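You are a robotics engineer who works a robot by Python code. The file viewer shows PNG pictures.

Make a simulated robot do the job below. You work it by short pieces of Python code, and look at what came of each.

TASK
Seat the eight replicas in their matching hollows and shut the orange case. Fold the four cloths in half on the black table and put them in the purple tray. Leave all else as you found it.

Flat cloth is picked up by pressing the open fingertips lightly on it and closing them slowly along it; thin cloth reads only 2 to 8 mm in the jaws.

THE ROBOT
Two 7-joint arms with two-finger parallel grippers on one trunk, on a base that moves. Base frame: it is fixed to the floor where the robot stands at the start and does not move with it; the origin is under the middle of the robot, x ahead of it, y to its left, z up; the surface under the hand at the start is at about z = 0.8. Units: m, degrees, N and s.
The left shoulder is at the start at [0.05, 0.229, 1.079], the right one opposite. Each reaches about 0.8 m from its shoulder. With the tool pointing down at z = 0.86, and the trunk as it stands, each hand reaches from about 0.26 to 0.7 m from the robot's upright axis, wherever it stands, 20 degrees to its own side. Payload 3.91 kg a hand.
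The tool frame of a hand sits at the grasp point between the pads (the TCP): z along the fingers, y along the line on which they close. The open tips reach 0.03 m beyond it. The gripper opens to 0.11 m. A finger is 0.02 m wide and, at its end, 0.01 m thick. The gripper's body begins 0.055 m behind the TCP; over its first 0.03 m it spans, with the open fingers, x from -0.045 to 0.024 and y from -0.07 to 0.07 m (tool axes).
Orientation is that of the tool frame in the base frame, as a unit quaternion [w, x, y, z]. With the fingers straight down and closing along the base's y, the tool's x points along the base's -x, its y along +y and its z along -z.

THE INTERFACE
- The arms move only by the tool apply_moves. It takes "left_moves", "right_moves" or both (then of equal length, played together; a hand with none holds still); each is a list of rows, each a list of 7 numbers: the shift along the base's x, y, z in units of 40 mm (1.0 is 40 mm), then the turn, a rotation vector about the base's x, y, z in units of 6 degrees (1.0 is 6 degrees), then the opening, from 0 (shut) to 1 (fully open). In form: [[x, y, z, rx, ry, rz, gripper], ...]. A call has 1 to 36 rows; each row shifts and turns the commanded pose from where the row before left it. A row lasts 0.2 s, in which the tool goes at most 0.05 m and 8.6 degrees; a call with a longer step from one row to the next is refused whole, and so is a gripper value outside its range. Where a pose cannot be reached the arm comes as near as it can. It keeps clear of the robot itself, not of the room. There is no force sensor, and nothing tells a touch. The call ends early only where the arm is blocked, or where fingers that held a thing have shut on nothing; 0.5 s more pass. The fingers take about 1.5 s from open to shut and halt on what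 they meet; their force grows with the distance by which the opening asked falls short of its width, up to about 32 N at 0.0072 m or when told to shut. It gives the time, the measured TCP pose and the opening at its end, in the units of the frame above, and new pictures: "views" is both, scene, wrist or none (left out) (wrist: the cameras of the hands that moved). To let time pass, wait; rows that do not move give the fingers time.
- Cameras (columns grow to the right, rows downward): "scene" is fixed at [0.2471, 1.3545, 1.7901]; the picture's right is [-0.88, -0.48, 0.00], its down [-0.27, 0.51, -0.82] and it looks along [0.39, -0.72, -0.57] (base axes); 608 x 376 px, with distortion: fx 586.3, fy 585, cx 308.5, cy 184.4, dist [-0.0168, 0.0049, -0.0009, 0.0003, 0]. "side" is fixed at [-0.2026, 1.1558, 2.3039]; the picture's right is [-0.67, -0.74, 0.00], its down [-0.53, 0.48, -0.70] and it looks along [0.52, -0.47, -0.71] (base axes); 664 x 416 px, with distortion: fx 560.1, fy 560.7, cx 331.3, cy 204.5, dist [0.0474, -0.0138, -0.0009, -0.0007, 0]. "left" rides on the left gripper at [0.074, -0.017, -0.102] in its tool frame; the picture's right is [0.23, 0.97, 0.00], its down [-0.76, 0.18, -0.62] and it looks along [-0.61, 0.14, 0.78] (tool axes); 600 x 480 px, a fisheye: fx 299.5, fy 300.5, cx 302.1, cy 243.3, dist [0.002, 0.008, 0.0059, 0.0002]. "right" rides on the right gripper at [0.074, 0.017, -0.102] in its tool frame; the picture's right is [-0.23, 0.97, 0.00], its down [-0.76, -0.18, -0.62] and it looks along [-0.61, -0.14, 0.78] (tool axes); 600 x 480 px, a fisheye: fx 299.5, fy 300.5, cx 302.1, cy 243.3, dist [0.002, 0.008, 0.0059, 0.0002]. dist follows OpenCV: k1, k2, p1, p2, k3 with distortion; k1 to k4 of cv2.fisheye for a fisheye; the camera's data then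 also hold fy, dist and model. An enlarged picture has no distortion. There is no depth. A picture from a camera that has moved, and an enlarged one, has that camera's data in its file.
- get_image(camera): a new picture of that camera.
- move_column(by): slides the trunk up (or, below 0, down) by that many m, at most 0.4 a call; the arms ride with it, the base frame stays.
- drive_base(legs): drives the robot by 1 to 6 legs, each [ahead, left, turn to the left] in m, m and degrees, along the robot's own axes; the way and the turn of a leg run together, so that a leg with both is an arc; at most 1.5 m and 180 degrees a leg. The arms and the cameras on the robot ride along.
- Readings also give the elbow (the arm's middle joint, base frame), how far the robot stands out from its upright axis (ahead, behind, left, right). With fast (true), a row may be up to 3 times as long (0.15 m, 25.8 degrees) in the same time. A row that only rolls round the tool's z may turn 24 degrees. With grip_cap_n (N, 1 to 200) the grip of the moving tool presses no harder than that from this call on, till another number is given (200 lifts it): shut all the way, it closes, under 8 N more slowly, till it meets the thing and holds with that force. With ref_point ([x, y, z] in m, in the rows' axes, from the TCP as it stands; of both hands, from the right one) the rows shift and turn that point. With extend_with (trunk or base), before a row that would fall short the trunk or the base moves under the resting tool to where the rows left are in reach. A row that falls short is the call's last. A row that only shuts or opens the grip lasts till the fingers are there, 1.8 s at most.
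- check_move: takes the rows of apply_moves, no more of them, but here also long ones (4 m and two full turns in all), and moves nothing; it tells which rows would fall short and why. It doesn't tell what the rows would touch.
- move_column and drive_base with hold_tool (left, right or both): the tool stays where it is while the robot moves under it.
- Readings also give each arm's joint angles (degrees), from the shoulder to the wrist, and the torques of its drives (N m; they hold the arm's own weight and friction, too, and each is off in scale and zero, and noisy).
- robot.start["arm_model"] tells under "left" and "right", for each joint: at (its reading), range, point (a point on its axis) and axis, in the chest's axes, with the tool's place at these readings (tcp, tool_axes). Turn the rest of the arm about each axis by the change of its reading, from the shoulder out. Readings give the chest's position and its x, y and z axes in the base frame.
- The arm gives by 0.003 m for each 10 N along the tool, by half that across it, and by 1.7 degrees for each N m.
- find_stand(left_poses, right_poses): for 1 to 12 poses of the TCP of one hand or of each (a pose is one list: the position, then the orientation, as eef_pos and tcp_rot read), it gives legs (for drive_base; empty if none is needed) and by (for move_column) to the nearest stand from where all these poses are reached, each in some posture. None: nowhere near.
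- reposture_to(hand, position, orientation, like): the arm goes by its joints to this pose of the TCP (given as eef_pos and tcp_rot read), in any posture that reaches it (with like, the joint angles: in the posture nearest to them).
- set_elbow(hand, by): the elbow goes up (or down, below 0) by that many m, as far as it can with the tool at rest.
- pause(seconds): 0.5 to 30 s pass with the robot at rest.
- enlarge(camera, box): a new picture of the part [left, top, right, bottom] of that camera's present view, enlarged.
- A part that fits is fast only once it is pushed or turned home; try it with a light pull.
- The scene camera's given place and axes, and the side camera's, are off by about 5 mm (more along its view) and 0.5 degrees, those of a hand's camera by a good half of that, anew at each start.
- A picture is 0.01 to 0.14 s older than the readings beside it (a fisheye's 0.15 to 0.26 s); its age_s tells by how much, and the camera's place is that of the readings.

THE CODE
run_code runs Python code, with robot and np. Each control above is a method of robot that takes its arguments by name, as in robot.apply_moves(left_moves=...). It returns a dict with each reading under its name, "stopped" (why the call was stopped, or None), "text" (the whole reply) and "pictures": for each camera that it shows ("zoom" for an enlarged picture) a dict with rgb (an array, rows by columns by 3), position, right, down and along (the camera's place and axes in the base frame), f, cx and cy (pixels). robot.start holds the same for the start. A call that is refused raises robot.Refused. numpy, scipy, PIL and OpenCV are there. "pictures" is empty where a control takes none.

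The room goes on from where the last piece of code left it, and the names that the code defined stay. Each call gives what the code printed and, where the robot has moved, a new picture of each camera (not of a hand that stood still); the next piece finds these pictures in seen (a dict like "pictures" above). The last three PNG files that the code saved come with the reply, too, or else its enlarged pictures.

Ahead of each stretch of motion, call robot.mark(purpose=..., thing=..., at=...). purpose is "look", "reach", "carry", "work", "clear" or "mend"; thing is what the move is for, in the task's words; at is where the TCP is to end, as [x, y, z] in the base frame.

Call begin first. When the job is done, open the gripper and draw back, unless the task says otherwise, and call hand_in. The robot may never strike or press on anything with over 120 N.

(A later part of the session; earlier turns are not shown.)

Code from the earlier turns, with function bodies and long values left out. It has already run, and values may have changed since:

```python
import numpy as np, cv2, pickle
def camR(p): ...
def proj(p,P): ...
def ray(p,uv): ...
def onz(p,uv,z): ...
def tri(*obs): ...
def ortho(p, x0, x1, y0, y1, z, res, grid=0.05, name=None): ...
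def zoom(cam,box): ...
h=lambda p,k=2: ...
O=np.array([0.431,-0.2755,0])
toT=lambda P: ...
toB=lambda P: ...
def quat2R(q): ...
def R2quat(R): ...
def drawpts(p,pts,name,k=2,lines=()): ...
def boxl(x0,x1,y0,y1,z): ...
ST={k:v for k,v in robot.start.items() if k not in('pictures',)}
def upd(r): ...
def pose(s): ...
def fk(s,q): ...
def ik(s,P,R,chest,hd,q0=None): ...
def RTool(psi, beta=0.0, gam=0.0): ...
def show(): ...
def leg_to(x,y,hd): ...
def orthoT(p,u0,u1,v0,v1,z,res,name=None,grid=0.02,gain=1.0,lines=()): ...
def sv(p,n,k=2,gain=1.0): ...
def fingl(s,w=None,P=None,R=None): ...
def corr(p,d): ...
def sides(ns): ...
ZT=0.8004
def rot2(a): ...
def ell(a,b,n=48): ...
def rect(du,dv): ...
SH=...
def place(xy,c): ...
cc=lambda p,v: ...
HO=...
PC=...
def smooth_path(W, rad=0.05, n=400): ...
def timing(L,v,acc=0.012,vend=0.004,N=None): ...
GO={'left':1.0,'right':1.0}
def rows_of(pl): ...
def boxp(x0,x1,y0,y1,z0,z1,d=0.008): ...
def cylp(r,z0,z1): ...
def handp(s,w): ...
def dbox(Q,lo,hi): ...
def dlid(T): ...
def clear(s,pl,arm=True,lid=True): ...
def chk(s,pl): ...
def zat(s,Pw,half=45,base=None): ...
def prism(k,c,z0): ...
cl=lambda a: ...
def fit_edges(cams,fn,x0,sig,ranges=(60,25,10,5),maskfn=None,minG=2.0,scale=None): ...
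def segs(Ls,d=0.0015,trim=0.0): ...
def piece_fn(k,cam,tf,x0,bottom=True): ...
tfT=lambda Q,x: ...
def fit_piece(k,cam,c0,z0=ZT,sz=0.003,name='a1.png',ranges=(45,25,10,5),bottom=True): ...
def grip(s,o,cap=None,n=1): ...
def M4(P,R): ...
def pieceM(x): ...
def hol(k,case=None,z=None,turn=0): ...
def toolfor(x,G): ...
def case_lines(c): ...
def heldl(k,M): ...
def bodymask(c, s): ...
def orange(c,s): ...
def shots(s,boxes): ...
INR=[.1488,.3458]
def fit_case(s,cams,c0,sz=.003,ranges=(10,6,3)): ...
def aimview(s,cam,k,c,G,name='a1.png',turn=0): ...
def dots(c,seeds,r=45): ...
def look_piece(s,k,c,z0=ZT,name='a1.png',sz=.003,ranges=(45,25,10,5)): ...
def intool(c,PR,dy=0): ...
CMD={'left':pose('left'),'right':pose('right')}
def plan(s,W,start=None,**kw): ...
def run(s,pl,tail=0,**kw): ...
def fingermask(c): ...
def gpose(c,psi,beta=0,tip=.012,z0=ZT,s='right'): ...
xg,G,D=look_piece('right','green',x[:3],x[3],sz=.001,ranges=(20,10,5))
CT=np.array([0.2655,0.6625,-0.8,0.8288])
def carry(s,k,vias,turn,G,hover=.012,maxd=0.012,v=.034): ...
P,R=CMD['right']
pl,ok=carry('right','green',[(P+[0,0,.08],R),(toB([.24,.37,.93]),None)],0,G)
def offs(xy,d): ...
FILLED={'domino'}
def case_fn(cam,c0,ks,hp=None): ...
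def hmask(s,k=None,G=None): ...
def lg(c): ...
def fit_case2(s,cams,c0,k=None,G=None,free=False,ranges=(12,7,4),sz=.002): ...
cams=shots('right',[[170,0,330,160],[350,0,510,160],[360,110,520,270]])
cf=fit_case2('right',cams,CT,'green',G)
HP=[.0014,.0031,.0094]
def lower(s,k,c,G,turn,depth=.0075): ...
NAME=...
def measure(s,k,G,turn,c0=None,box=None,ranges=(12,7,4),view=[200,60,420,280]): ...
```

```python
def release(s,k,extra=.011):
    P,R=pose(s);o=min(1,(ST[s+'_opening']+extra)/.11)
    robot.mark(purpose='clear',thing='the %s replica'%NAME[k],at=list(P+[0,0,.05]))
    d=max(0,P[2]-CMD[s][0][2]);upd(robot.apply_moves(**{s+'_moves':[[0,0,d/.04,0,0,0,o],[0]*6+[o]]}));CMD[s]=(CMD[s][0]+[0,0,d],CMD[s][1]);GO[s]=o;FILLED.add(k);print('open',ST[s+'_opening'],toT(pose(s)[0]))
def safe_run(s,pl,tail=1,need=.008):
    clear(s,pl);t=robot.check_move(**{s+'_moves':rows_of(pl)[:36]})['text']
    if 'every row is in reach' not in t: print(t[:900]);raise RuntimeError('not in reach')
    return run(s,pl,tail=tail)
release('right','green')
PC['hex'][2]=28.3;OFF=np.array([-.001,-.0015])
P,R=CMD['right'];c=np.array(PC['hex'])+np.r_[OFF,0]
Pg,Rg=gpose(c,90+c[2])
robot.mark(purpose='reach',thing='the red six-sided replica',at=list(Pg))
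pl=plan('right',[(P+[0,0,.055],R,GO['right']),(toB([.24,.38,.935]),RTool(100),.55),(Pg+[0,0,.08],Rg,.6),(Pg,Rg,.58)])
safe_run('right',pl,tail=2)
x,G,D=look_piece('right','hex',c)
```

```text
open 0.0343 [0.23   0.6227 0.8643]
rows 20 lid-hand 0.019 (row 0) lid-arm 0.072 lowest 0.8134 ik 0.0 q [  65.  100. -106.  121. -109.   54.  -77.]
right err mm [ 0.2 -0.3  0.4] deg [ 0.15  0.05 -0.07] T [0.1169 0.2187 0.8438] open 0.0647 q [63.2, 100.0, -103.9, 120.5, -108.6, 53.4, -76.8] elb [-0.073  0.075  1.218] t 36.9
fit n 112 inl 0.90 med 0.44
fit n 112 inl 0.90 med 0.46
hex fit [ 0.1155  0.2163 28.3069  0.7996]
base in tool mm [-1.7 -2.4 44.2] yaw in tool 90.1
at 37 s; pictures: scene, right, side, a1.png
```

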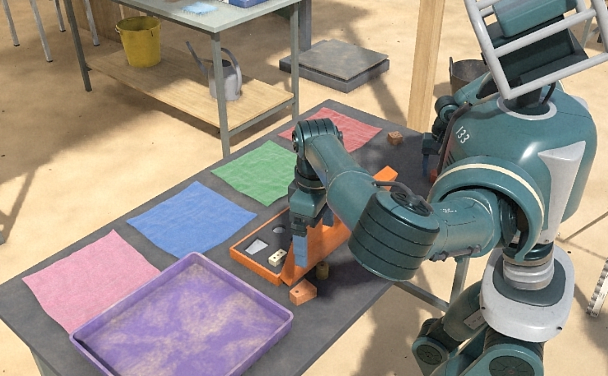

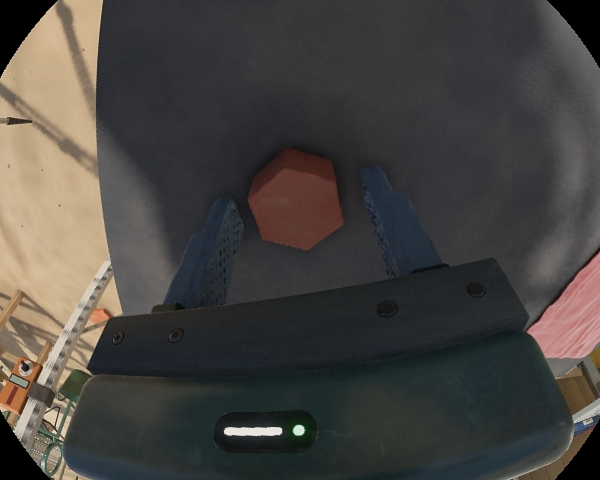

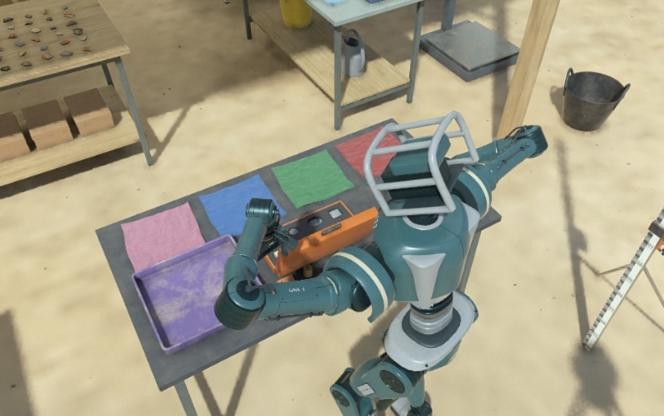

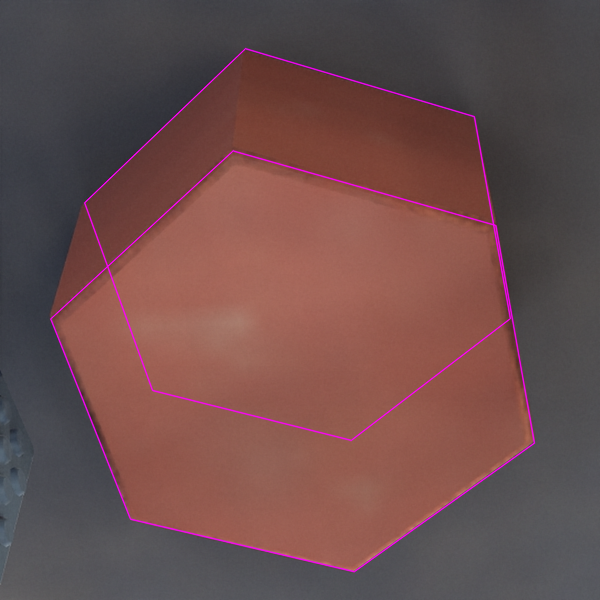

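```python
grip('right',0.0)
xg,G,D=look_piece('right','hex',x[:3],ZT,sz=.0007,ranges=(25,10,5),name='a2.png')
P,R=CMD['right']
pl,ok=carry('right','hex',[(P+[0,0,.08],R),(toB([.245,.37,.935]),None)],0,G)
if ok:
    robot.mark(purpose='carry',thing='the red six-sided replica',at=list(pl[0][-1,:3]-[0,0,.02]))
    run('right',pl,tail=2);cf=measure('right','hex',G,0)
```

```text
open 0.0419 None
fit n 73 inl 0.97 med 0.06
fit n 73 inl 0.97 med 0.06
hex fit [ 0.116   0.2164 28.1052  0.7992]
base in tool mm [-1.9 -1.5 44.2] yaw in tool 89.9
rows 23 lid-hand 0.036 (row 21) lid-arm 0.080 lowest 0.8134 ik 0.0 q [  73.   12.  -91.   78. -105.   83.   -7.]
every row is in reach
right err mm [ 0.4 -0.1  0.1] deg [ 0.37 -0.    0.05] T [0.2311 0.7078 0.8851] open 0.0419 q [74.4, 12.2, -92.5, 78.2, -103.7, 80.8, -6.8] elb [0.175 0.415 1.125] t 43.5
fit n 340 inl 0.72 med 0.51
case [ 0.2656  0.6631 -0.8924  0.8291] d mm [ 0.1  0.6 -0.1  0.3]
piece-hollow mm [ 0.2 -0.6 11.7] yaw 0.1 tilt [-0.  -0.4]
at 44 s; pictures: scene, right, side, a2.png, a1.png
```

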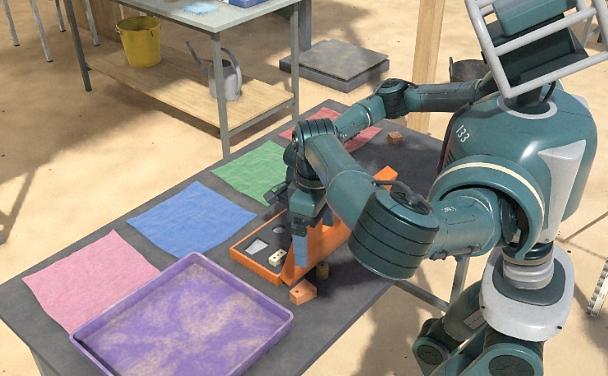

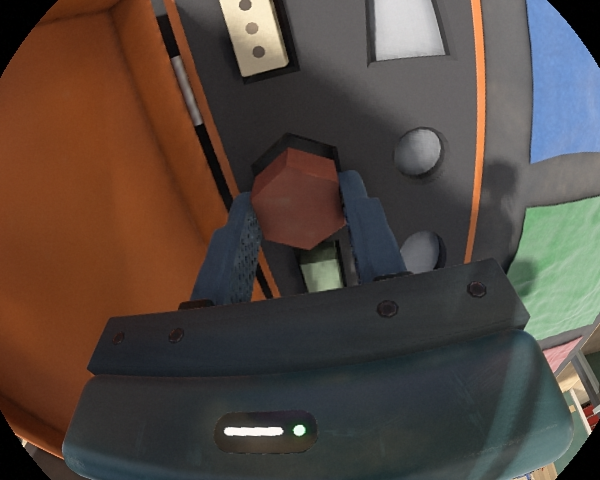

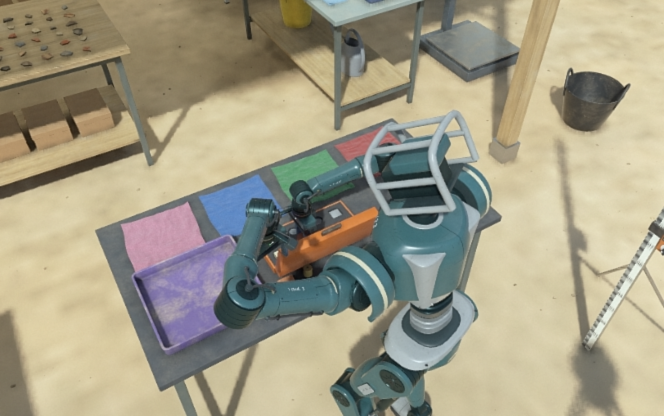

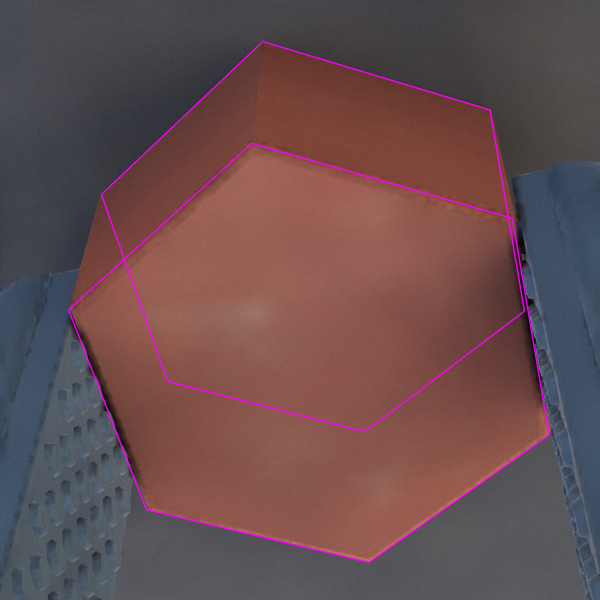

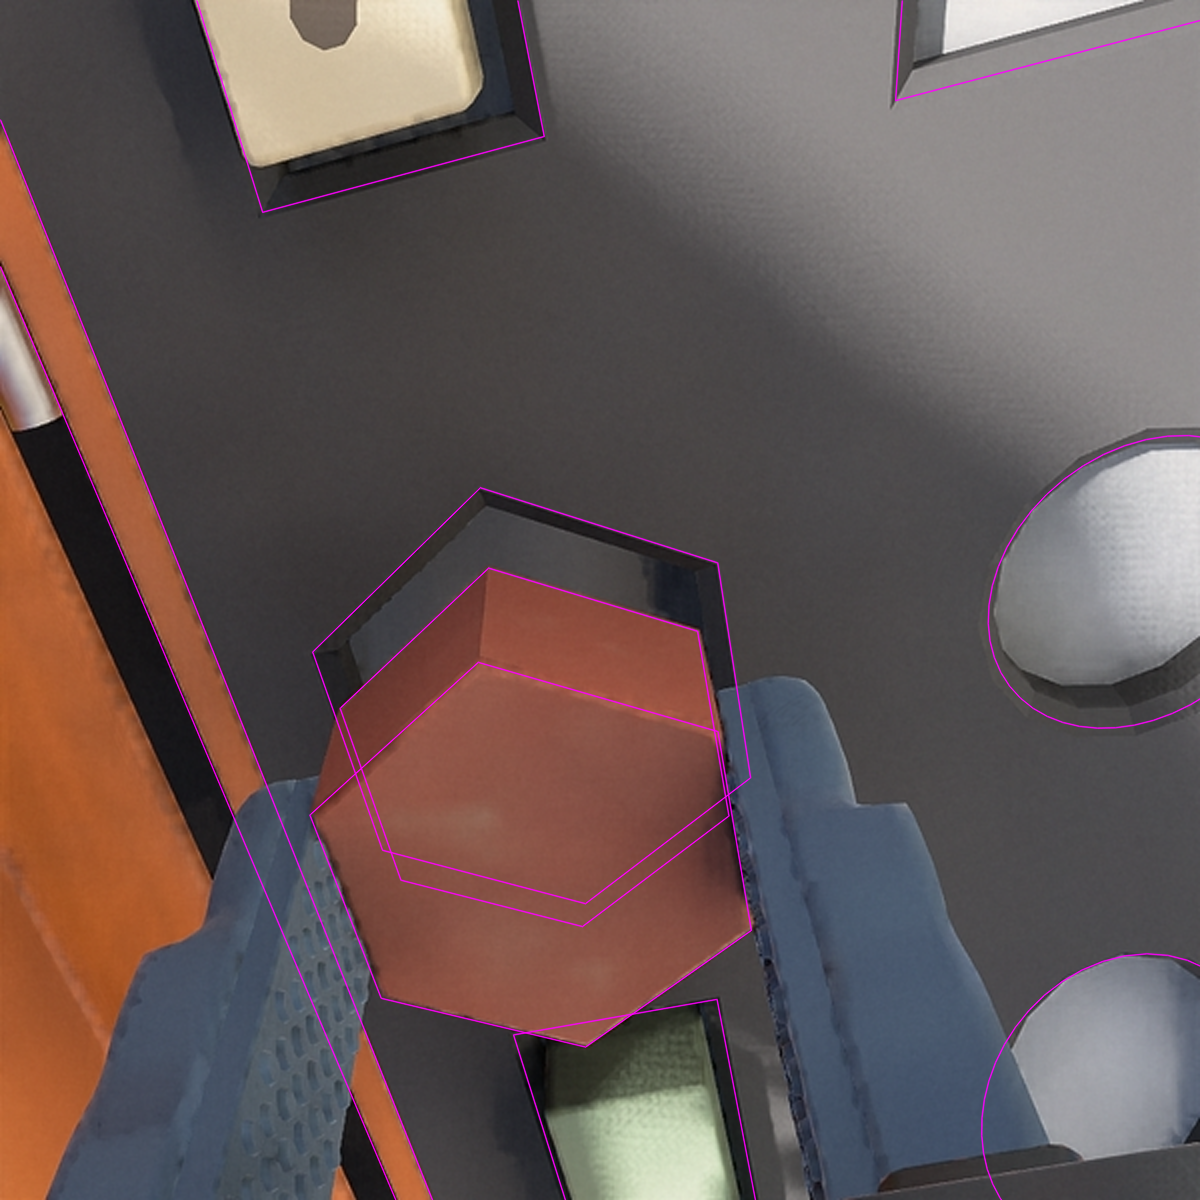

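```python
def depth_now(s,k,G,c):
    Mp=M4(*pose(s))@G;return Mp[2,3]-c[3]
lower('right','hex',cf,G,0,depth=.0083);cf2=measure('right','hex',G,0,cf)
d=depth_now('right','hex',G,cf2);print('depth',d)
if d<-.0062:
    release('right','hex')
    P,R=CMD['right'];c=np.array(PC['brown'])+np.r_[OFF,0]
    Pg,Rg=gpose(c,180+c[2],tip=.013)
    robot.mark(purpose='reach',thing='the brown square replica',at=list(Pg))
    pl=plan('right',[(P+[0,0,.055],R,GO['right']),(toB([.29,.42,.935]),RTool(105),.5),(Pg+[0,0,.08],Rg,.55),(Pg,Rg,.52)])
    safe_run('right',pl,tail=2)
    x,G,D=look_piece('right','brown',c,name='a2.png')
```

```text
right err mm [ 0.7 -0.3  0.2] deg [ 0.37 -0.    0.14] T [0.2314 0.7084 0.8652] open 0.0419 q [72.7, 11.5, -93.5, 76.2, -104.9, 78.9, -7.5] elb [0.172 0.418 1.116] t 45.1
torques [14.61, -1.6, 6.12, 0.88, 0.03, 0.02, -0.07]
fit n 249 inl 0.69 med 0.49
case [ 0.2663  0.6625 -0.7925  0.8287] d mm [ 0.8  0.   0.  -0.1]
piece-hollow mm [-0.1  0.7 -7.8] yaw 0.0 tilt [-0.  -0.4]
depth -0.00778099629957385
open 0.0528 [0.2314 0.7085 0.8652]
rows 25 lid-hand 0.011 (row 0) lid-arm 0.071 lowest 0.8144 ik 0.0 q [  66.   71.  -93.   57.  -82.   65. -150.]
right err mm [ 1.  -0.2  0.2] deg [ 0.04  0.23 -0.28] T [0.3331 0.1127 0.8446] open 0.0587 q [66.9, 70.5, -93.2, 56.0, -81.8, 65.2, -150.5] elb [0.061 0.135 1.159] t 51.3
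fit n 108 inl 0.94 med 0.37
fit n 108 inl 0.94 med 0.10
brown fit [  0.3308   0.1109 -30.0169   0.8005]
base in tool mm [ 1.  -2.6 44.1] yaw in tool 0.3
at 51 s; pictures: scene, right, side, a1.png, a2.png
```

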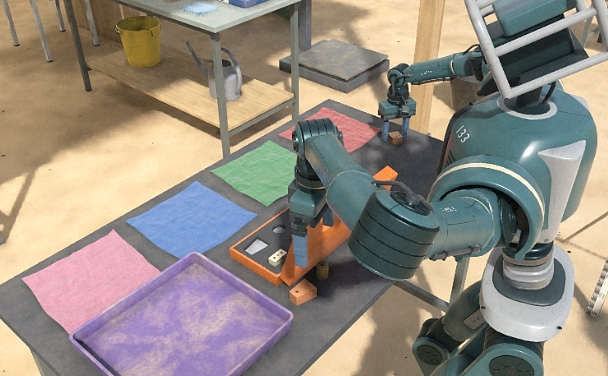

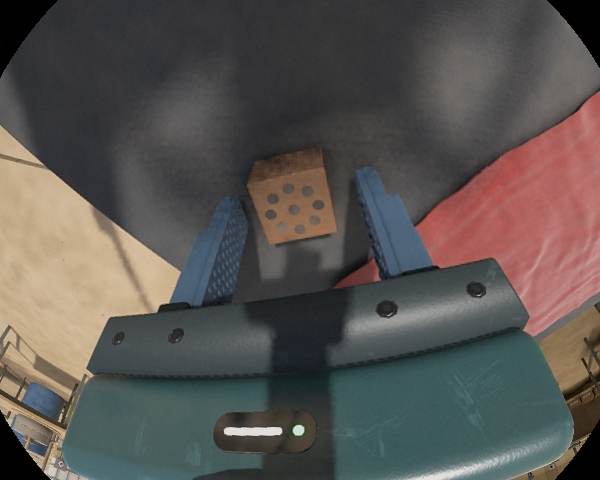

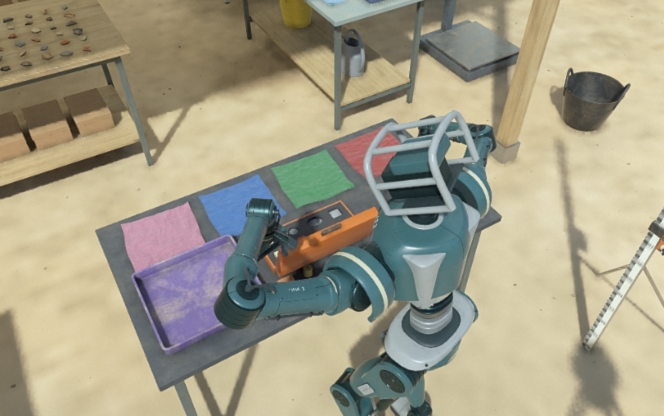

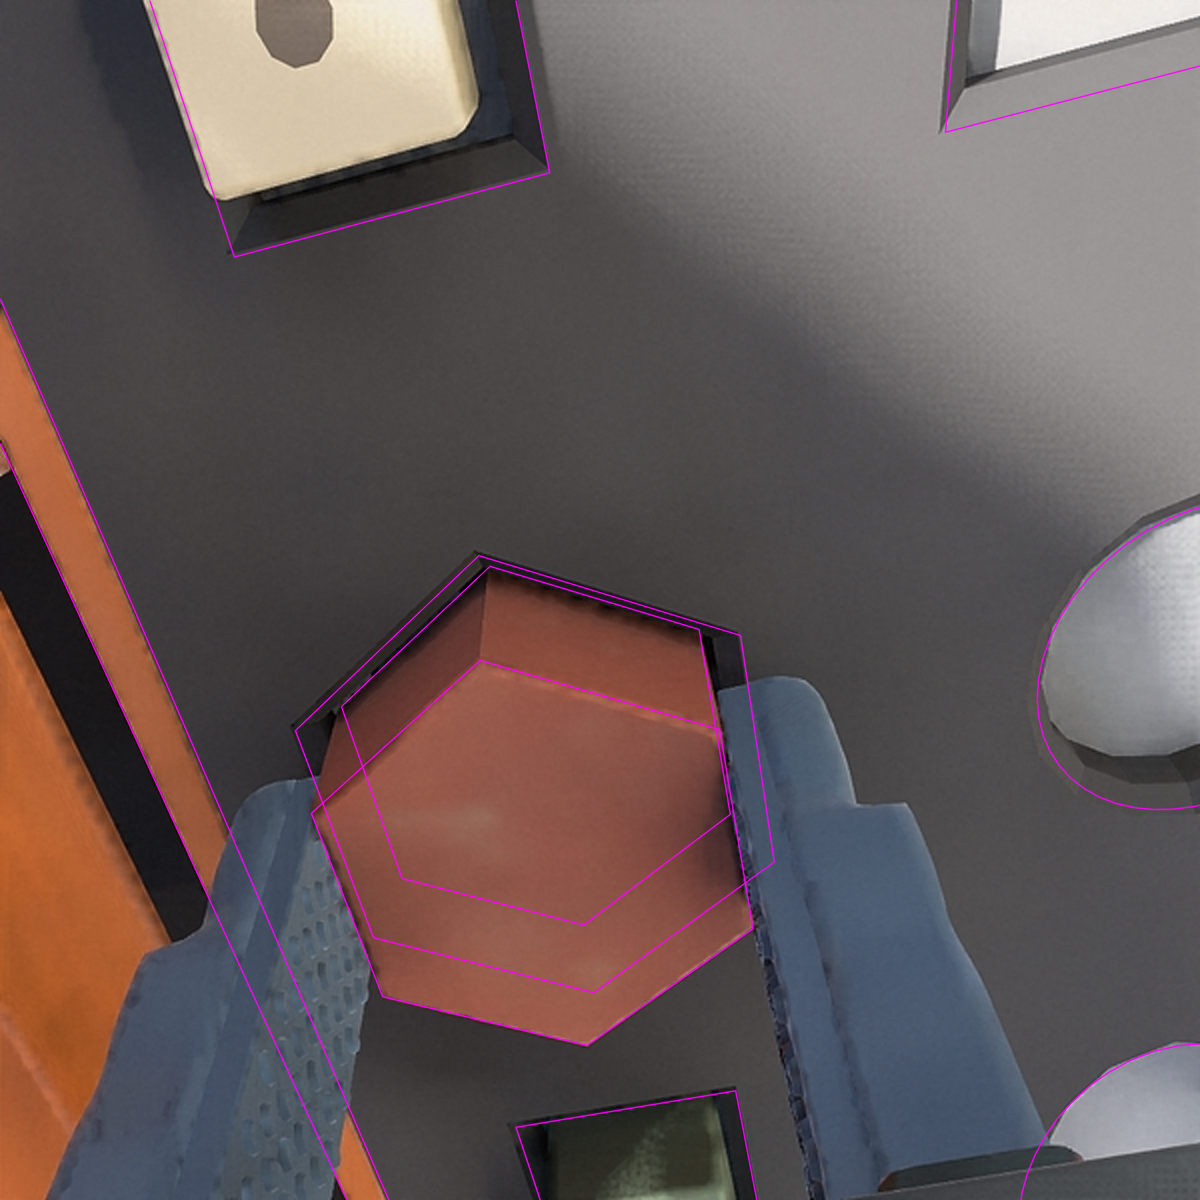

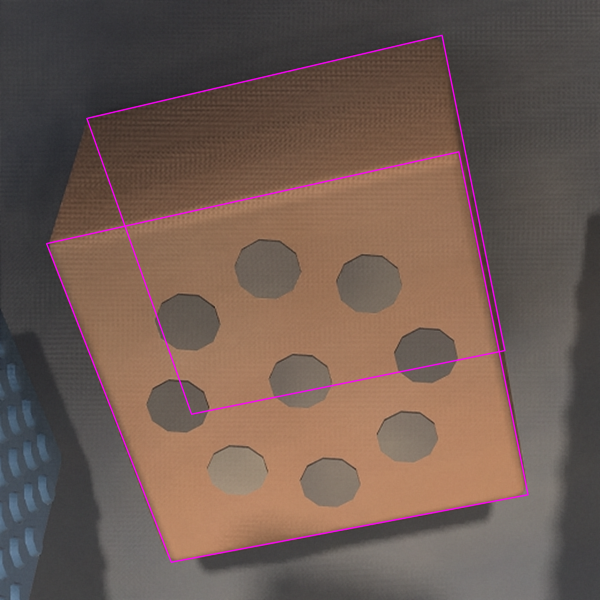

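```python
CT=np.array([0.2659,0.6630,-0.8,0.8288])
grip('right',0.0)
xg,G,D=look_piece('right','brown',x[:3],ZT,sz=.0007,ranges=(25,10,5),name='a2.png')
P,R=CMD['right']
pl,ok=carry('right','brown',[(P+[0,0,.075],R)],-90,G)
if ok:
    robot.mark(purpose='carry',thing='the brown square replica',at=list(pl[0][-1,:3]-[0,0,.02]))
    run('right',pl,tail=2);cf=measure('right','brown',G,-90,box=[[200,0,360,160],[90,20,250,200],[90,130,250,290],[300,60,460,260]],view=[130,60,400,300])
```

```text
open 0.0353 None
fit n 63 inl 1.00 med 0.43
fit n 62 inl 0.98 med 0.03
brown fit [  0.3314   0.1122 -29.8024   0.8015]
base in tool mm [ 1.1 -0.9 43.2] yaw in tool 0.1
rows 19 lid-hand 0.088 (row 19) lid-arm 0.126 lowest 0.8144 ik 0.0 q [  75.   39.  -92.   87. -101.   78.  -24.]
every row is in reach
right err mm [ 1.6 -0.5  0.5] deg [ 0.18  0.04 -0.12] T [0.3036 0.531  0.8844] open 0.0353 q [75.0, 38.9, -92.2, 86.8, -101.0, 77.5, -24.4] elb [0.161 0.273 1.142] t 57.4
fit n 376 inl 0.88 med 0.47
case [ 0.2664  0.664  -1.1287  0.8288] d mm [ 0.5  1.  -0.3 -0. ]
piece-hollow mm [ 1.8 -1.1 12.5] yaw 0.2 tilt [ 0.  -0.2]
at 57 s; pictures: scene, right, side, a2.png, a1.png
```

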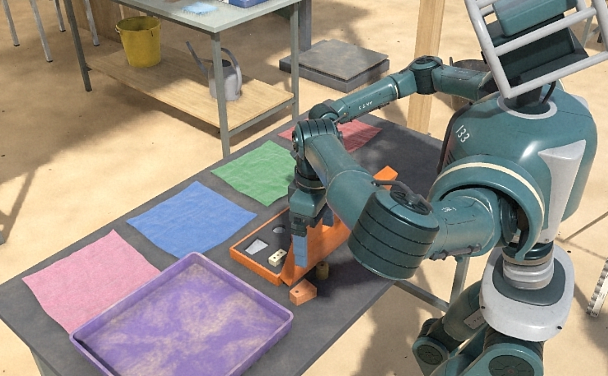

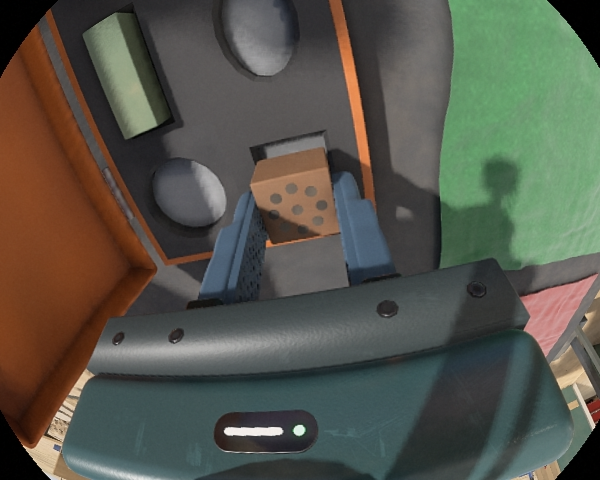

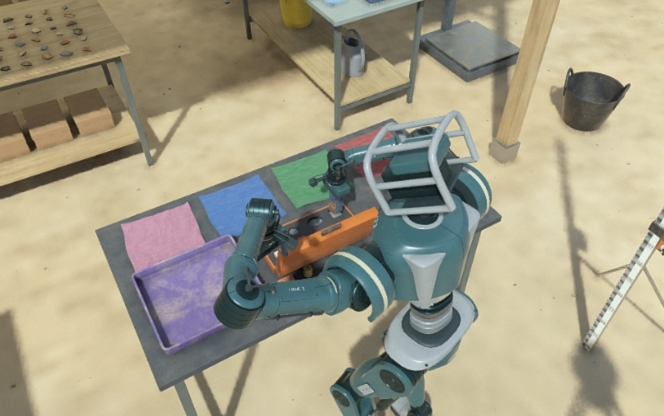

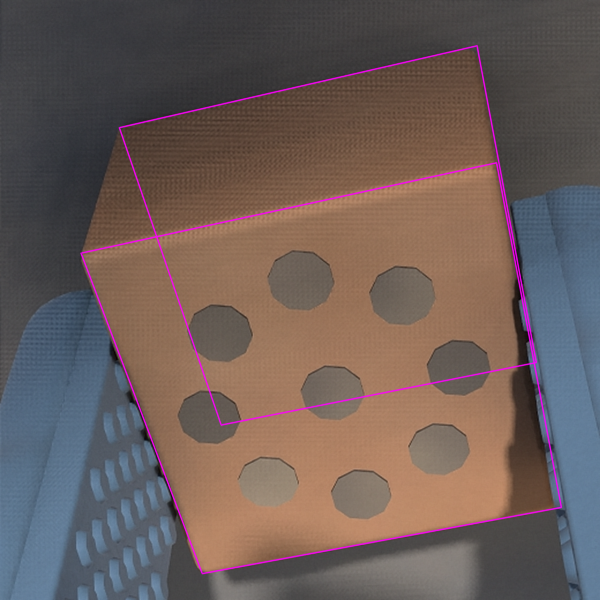

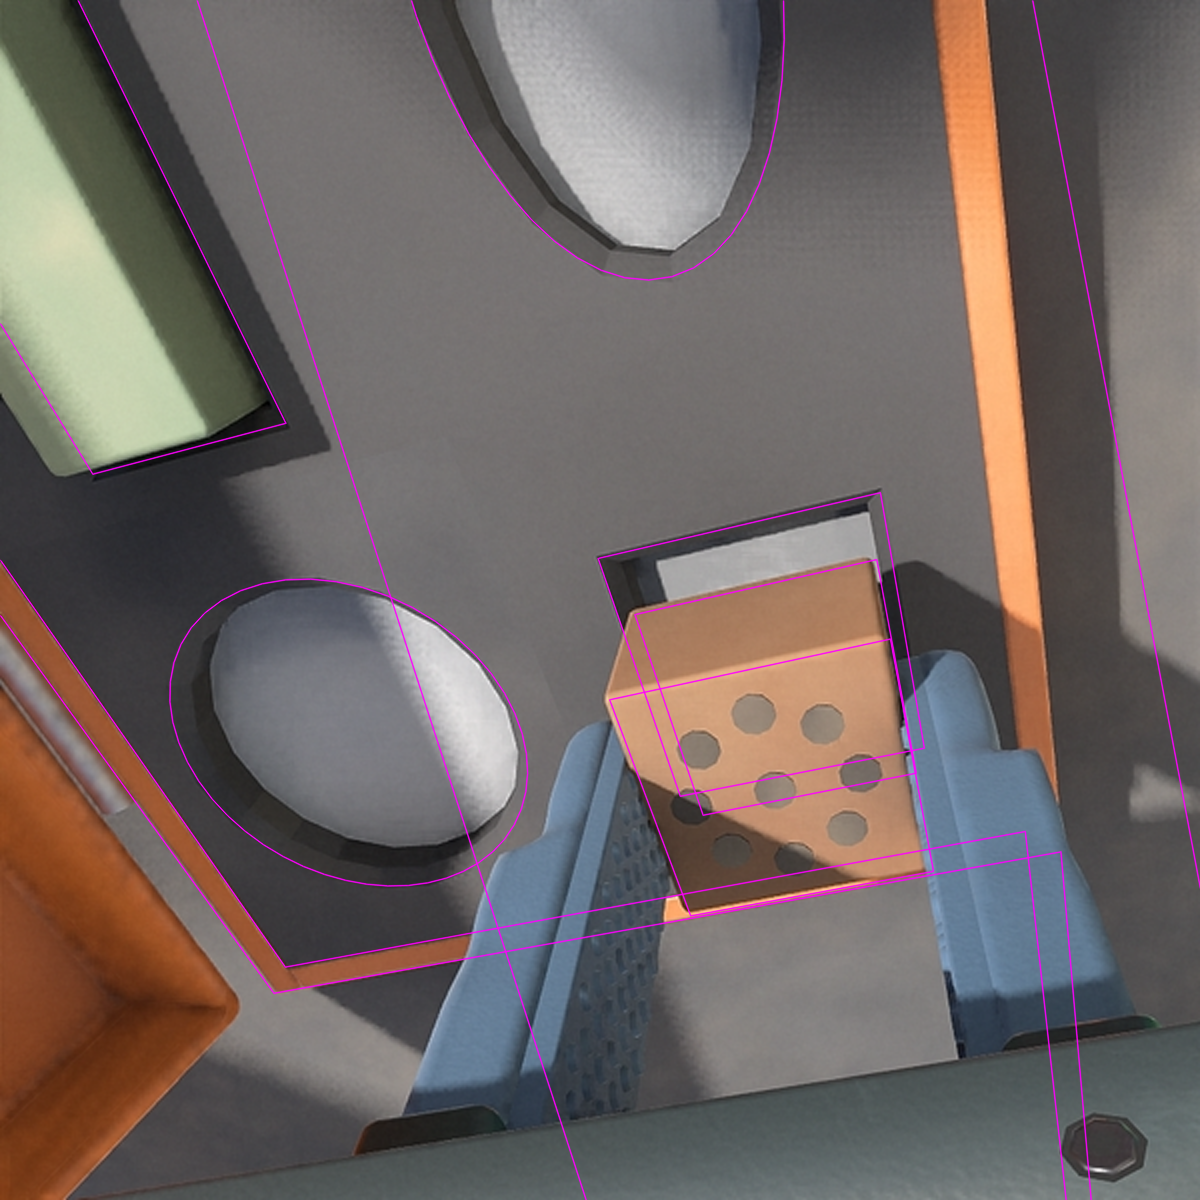

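```python
BR=[[200,0,360,160],[90,20,250,200],[90,130,250,290],[300,60,460,260]]
lower('right','brown',cf,G,-90,depth=.0083);cf2=measure('right','brown',G,-90,cf,box=BR)
d=depth_now('right','brown',G,cf2);print('depth',d)
if d<-.0062: release('right','brown')
P,R=CMD['right'];c=np.array(PC['grey'])+np.r_[OFF,0]
for psi,be in((180,20),(200,20),(170,22)):
    Pg,Rg=gpose(c,psi,be,tip=.0105)
    pl=plan('right',[(P+[0,0,.055],R,GO['right']),(toB([.25,.38,.935]),RTool(120,5),.55),(toB([.07,.36,.93]),RTool(psi-15,be),.7),(Pg-Rg[:,2]*.06,Rg,.68),(Pg,Rg,.66)])
    print(psi,be);clear('right',pl);chk('right',pl)
c=np.array(PC['oval'])+np.r_[OFF,0]
for be in(15,20):
    Pg,Rg=gpose(c,204,be,tip=.011);pl=plan('right',[(Pg,Rg,.52)],start=(Pg-Rg[:,2]*.06,Rg));clear('right',pl)
    print(robot.find_stand(right_poses=[list(Pg)+R2quat(Rg)])['text'])
```

```text
right err mm [ 1.2 -1.   0.8] deg [ 0.18  0.04 -0.12] T [0.3022 0.5315 0.8642] open 0.0353 q [73.0, 38.0, -92.9, 85.2, -102.3, 75.4, -24.2] elb [0.16  0.277 1.132] t 59.0
torques [13.57, 1.07, 6.4, 0.92, -0.04, -0.05, -0.01]
fit n 312 inl 0.91 med 0.49
case [ 0.2673  0.6639 -1.5884  0.8287] d mm [ 1.4  0.9 -0.8 -0.1]
piece-hollow mm [ 0.5 -0.3 -7.6] yaw 0.3 tilt [ 0.  -0.2]
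depth -0.007639958582397077
open 0.0465 [0.3022 0.5318 0.8651]
180 20
rows 22 lid-hand 0.021 (row 22) lid-arm 0.048 lowest 0.8114 ik 50.3 q [  94.   23. -147.  138. -147.   69.  -31.]
right hand would fall short: row 13, 14, 15 (row 13: joint 4 at its end (1 is at the shoulder); short by 0.026 m and 7.0 degrees; another posture of the arm reaches the last pose; with extend_with the robot looks for a place from which the rows are in reach)
200 20
rows 25 lid-hand 0.016 (row 25) lid-arm 0.049 lowest 0.8114 ik 52.6 q [  92.   33. -147.  139. -157.   66.  -55.]
right hand would fall short: row 15, 16, 17, 18 (row 15: joint 4 at its end (1 is at the shoulder); short by 0.021 m and 7.0 degrees; another posture of the arm reaches the last pose; with extend_with the robot looks for a place from which the rows are in reach)
170 22
rows 21 lid-hand 0.014 (row 15) lid-arm 0.050 lowest 0.8113 ik 47.8 q [  95.   17. -147.  136. -142.   72.  -18.]
right hand would fall short: row 12, 13, 14 (row 12: joint 4 at its end (1 is at the shoulder); short by 0.027 m and 6.0 degrees; another posture of the arm reaches the last pose; with extend_with the robot looks for a place from which the rows are in reach)
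rows 5 lid-hand 0.023 (row 1) lid-arm 0.044 lowest 0.8120 ik 0.0 q [  79.   25. -124.  131. -140.   75.  -68.]
legs: []
by: 0.0
rows 5 lid-hand 0.034 (row 3) lid-arm 0.047 lowest 0.8119 ik 0.0 q [  80.   23. -128.  133. -147.   77.  -62.]
legs: []
by: 0.0
at 60 s; pictures: scene, right, side, a1.png
```

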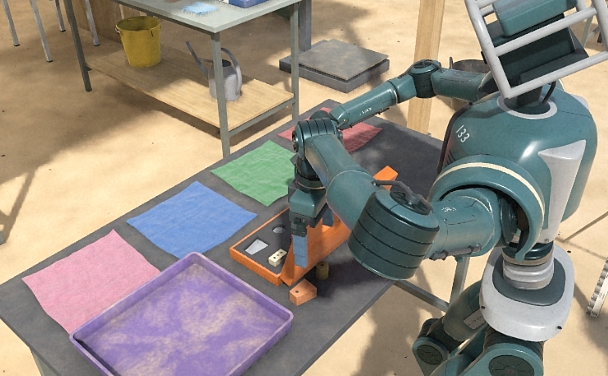

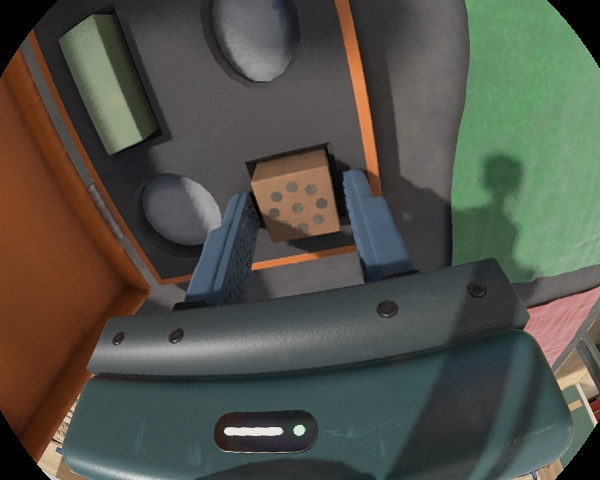

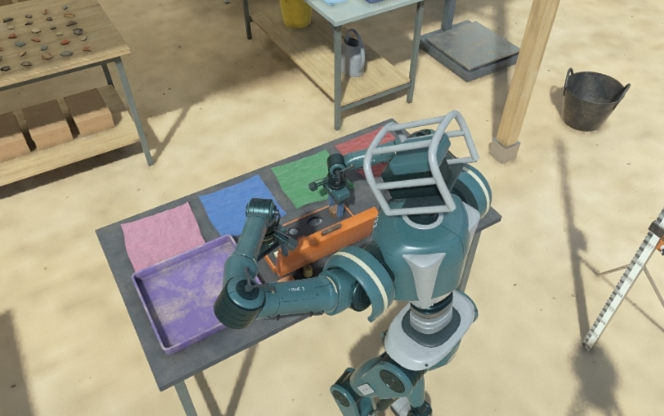

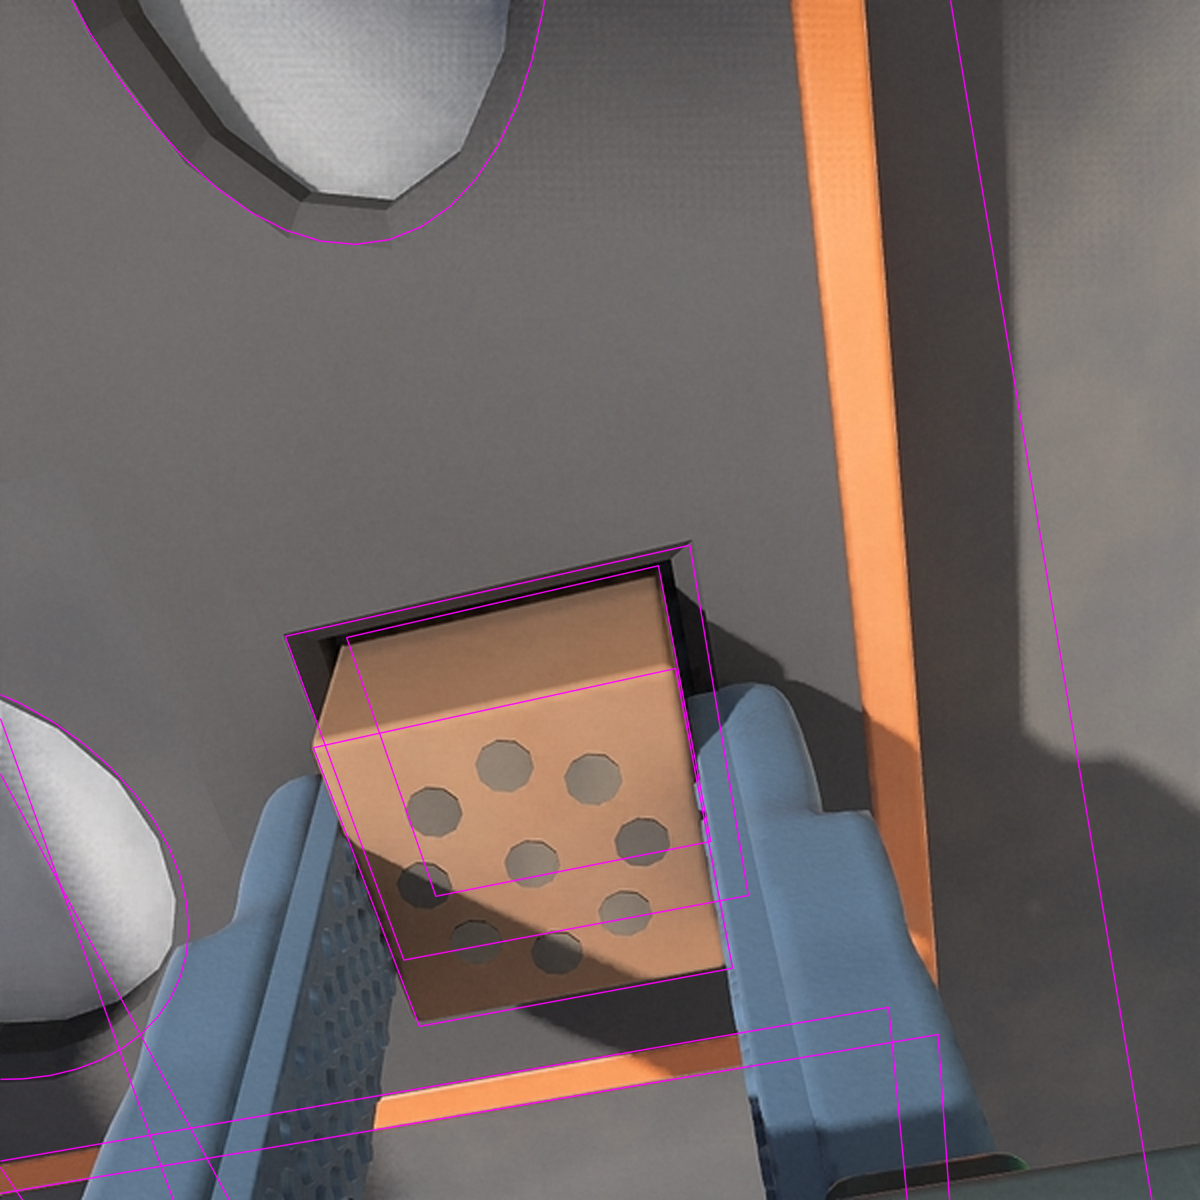

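```python
P,R=CMD['right'];c=np.array(PC['grey'])+np.r_[OFF,0]
Pg,Rg=gpose(c,180,19,tip=.0105)
plg=plan('right',[(P+[0,0,.045],R,GO['right']),(toB([.27,.40,.905]),RTool(120,0),.55),(toB([.09,.38,.885]),RTool(170,8),.7),(Pg-Rg[:,2]*.035+toB([-.004,-.004,0])-O,Rg,.68),(Pg,Rg,.66)],rad=[.03,.06,.05,.02])
clear('right',plg);chk('right',plg)
print([ (toT(X[:3]).round(3).tolist()) for X in plg[0][-9:]])
```

```text
rows 21 lid-hand 0.003 (row 10) lid-arm 0.046 lowest 0.8114 ik 7.4 q [  95.   24. -147.  137. -146.   68.  -31.]
right hand would fall short: row 15, 16, 17 (row 15: joint 4 at its end (1 is at the shoulder); short by 0.003 m and 1.0 degrees; another posture of the arm reaches the last pose; with extend_with the robot looks for a place from which the rows are in reach)
[[0.121, 0.384, 0.888], [0.101, 0.39, 0.886], [0.086, 0.407, 0.883], [0.076, 0.434, 0.881], [0.068, 0.465, 0.878], [0.063, 0.489, 0.874], [0.067, 0.497, 0.862], [0.073, 0.498, 0.849], [0.076, 0.499, 0.843]]
at 60 s; pictures: scene, side
```

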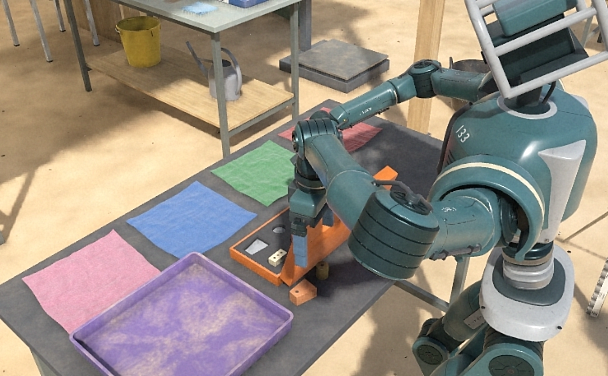

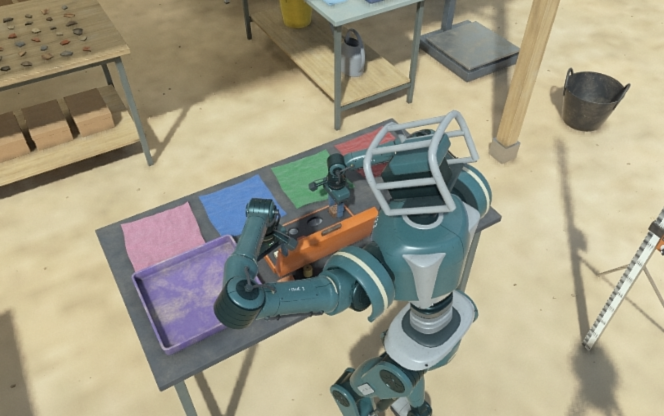

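```python
P,R=CMD['right']
robot.mark(purpose='reach',thing='the grey round replica',at=list(Pg))
pl=plan('right',[(P+[0,0,.055],R,GO['right']),(toB([.28,.42,.925]),RTool(115,0),.6)])
safe_run('right',pl,tail=0)
b=toB([-.29,.80,0]);lg_=leg_to(b[0],b[1],4.0);print(lg_)
r=upd(robot.drive_base(legs=[lg_],hold_tool='right'));show();CMD={'left':pose('left'),'right':pose('right')}
plg=plan('right',[(toB([.24,.365,.915]),RTool(140,0),.65),(toB([.08,.375,.90]),RTool(175,12),.7),(Pg-Rg[:,2]*.045+toB([-.004,-.004,0])-O,Rg,.68),(Pg,Rg,.66)],rad=[.05,.05,.025])
clear('right',plg);chk('right',plg)
```

```text
rows 9 lid-hand 0.081 (row 0) lid-arm 0.115 lowest 0.8341 ik 0.0 q [ 78.  60. -92. 102. -98.  80. -56.]
right err mm [ 0.7 -1.   0.6] deg [ 0.36 -0.05 -0.05] T [0.2807 0.419  0.9256] open 0.0657 q [77.6, 59.8, -90.8, 102.0, -98.5, 79.7, -56.7] elb [0.109 0.177 1.171] t 61.9
[0.000960441799772434, 0.22200268958586825, -0.09999999999999432]
left T [-0.0461  1.1401  1.1189] psi -164.2 z [ 0.001  0.006 -1.   ] open 0.1099 q [-22.4, 119.9, 35.6, 130.0, -62.9, 80.0, -127.1] elb [-0.293  1.303  1.353]
right T [0.2831 0.412  0.926 ] psi 114.8 z [-0.002  0.005 -1.   ] open 0.0657 q [77.4, 73.2, -90.3, 76.8, -90.4, 77.0, -96.0] elb [0.    0.335 1.183]
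base [0.3046, 0.559, 3.7] [-0.2875  0.7936] chest [0.3051, 0.5608, 1.2069] t 67.0 stopped None
rows 17 lid-hand 0.016 (row 13) lid-arm 0.049 lowest 0.8114 ik 0.0 q [  68.   94. -115.  133. -148.   50. -101.]
every row is in reach
at 67 s; pictures: scene, right, left, side
```

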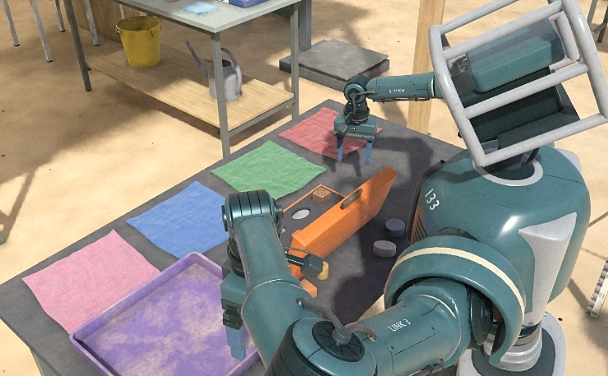

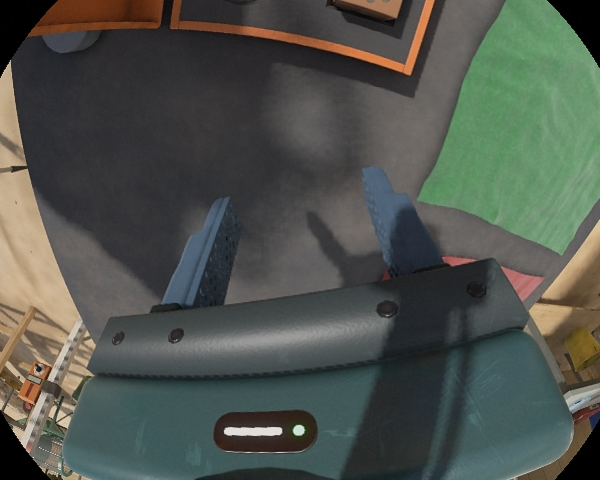

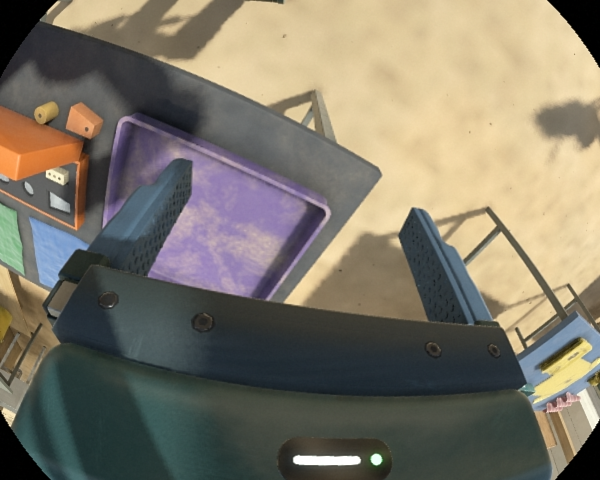

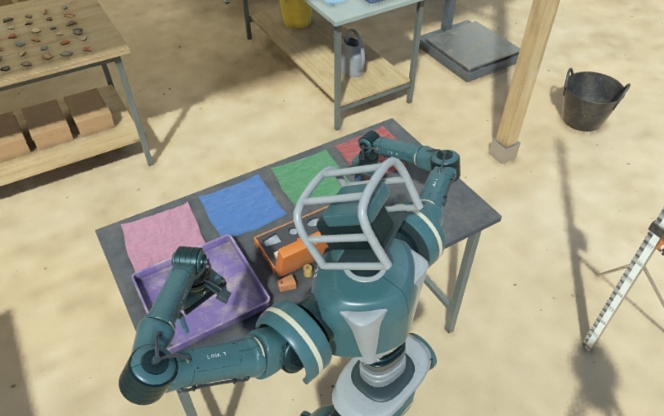

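```python
cams=shots('right',[[160,0,300,90],[300,0,450,110]])
cn=fit_case('right',cams,CT,ranges=(25,14,8,4));print((cn-CT)*[1000,1000,1,1000])
dl=np.r_[hol('grey',cn[:3])[:2]-hol('grey',CT[:3])[:2]];print(dl)
if np.linalg.norm(dl)<.005:
    robot.mark(purpose='reach',thing='the grey round replica',at=list(Pg))
    run('right',plg,tail=2)
    x,G,D=look_piece('right','grey',c)
```

```text
fit n 134 inl 1.00 med 0.12
case [ 0.2644  0.6633 -0.7789  0.8283] d mm [-2.3 -2.8 -0.3  0.3]
[-1.5048  0.3071  0.0211 -0.5469]
[-0.0015  0.0003]
right err mm [ 0.8  0.5 -0.2] deg [ 0.12  0.39 -0.08] T [0.0767 0.4997 0.8428] open 0.0733 q [64.0, 93.5, -111.6, 132.5, -147.6, 49.8, -101.2] elb [-0.1    0.287  1.201] t 70.9
fit n 110 inl 0.77 med 0.73
fit n 112 inl 0.75 med 0.69
grey fit [0.0912 0.4942 0.0001 0.7974]
base in tool mm [ 0.7 -5.6 47.7] yaw in tool 0.1
at 71 s; pictures: scene, right, side, a1.png
```

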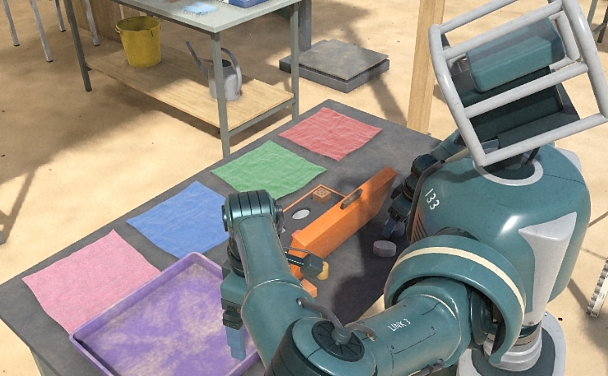

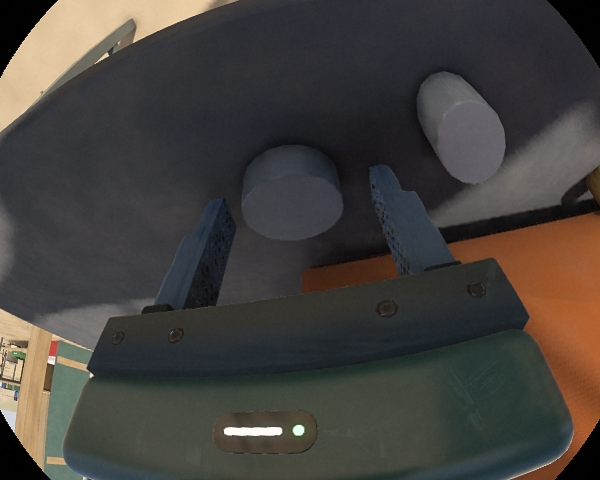

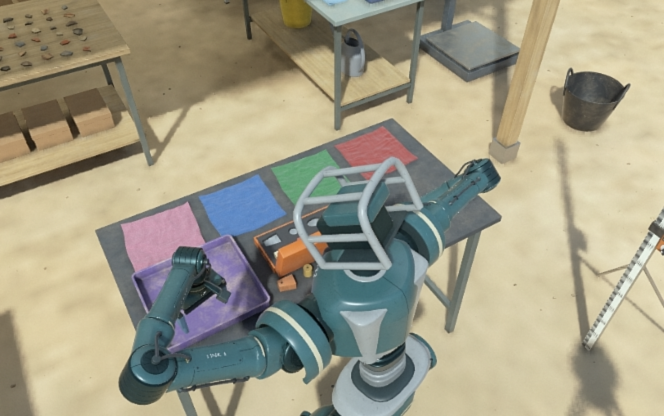

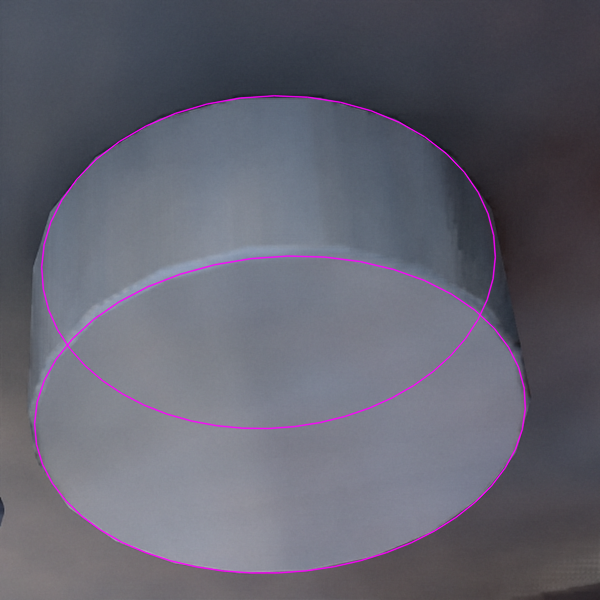

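```python
def fit_shape(k,cam,x0,sig,name='a1.png',ranges=(12,7,4)):
    base=SH[k];mx=abs(base[0]).max(0)
    def tf(Q,x): return tfT(Q*[x[4]/mx[0],x[5]/mx[1],x[6]/base[1]],x)
    x=np.r_[x0,mx,base[1]];fn,geo=piece_fn(k,cam,tf,x)
    x=fit_edges(lg(cam),fn,x,sig,ranges,fingermask,scale=np.array([1e-3,1e-3,1,1e-3,1e-3,1e-3,1e-3]));b,t=geo(x);drawpts(cam,[],name,1,[cl(b),cl(t)]);print(k,x);return x
xs=fit_shape('grey',D,x,[.01,.01,.01,.003,1e-5,1e-5,.003])
b,t=prism('oval',PC['oval'],ZT);DO=zat('right',np.vstack([b,t]),60);DO['tool']=pose('right')
xo=fit_piece('oval',DO,np.array(PC['oval'])+[.002,-.005,0],xs[3],sz=.0003,name=None)
xo=fit_shape('oval',DO,xo,[.01,.01,10,1e-4,.002,.002,.003],'a2.png')
```

```text
fit n 112 inl 0.87 med 0.56
grey [0.0891 0.4945 0.0001 0.8002 0.0257 0.0257 0.0209]
fit n 88 inl 0.72 med 0.77
fit n 88 inl 0.66 med 0.63
oval fit [  0.0636   0.5835 -61.6094   0.7998]
fit n 88 inl 0.94 med 0.47
oval [  0.0646   0.5841 -61.1218   0.7998   0.0172   0.0293   0.0224]
at 71 s; pictures: a1.png, a2.png
```

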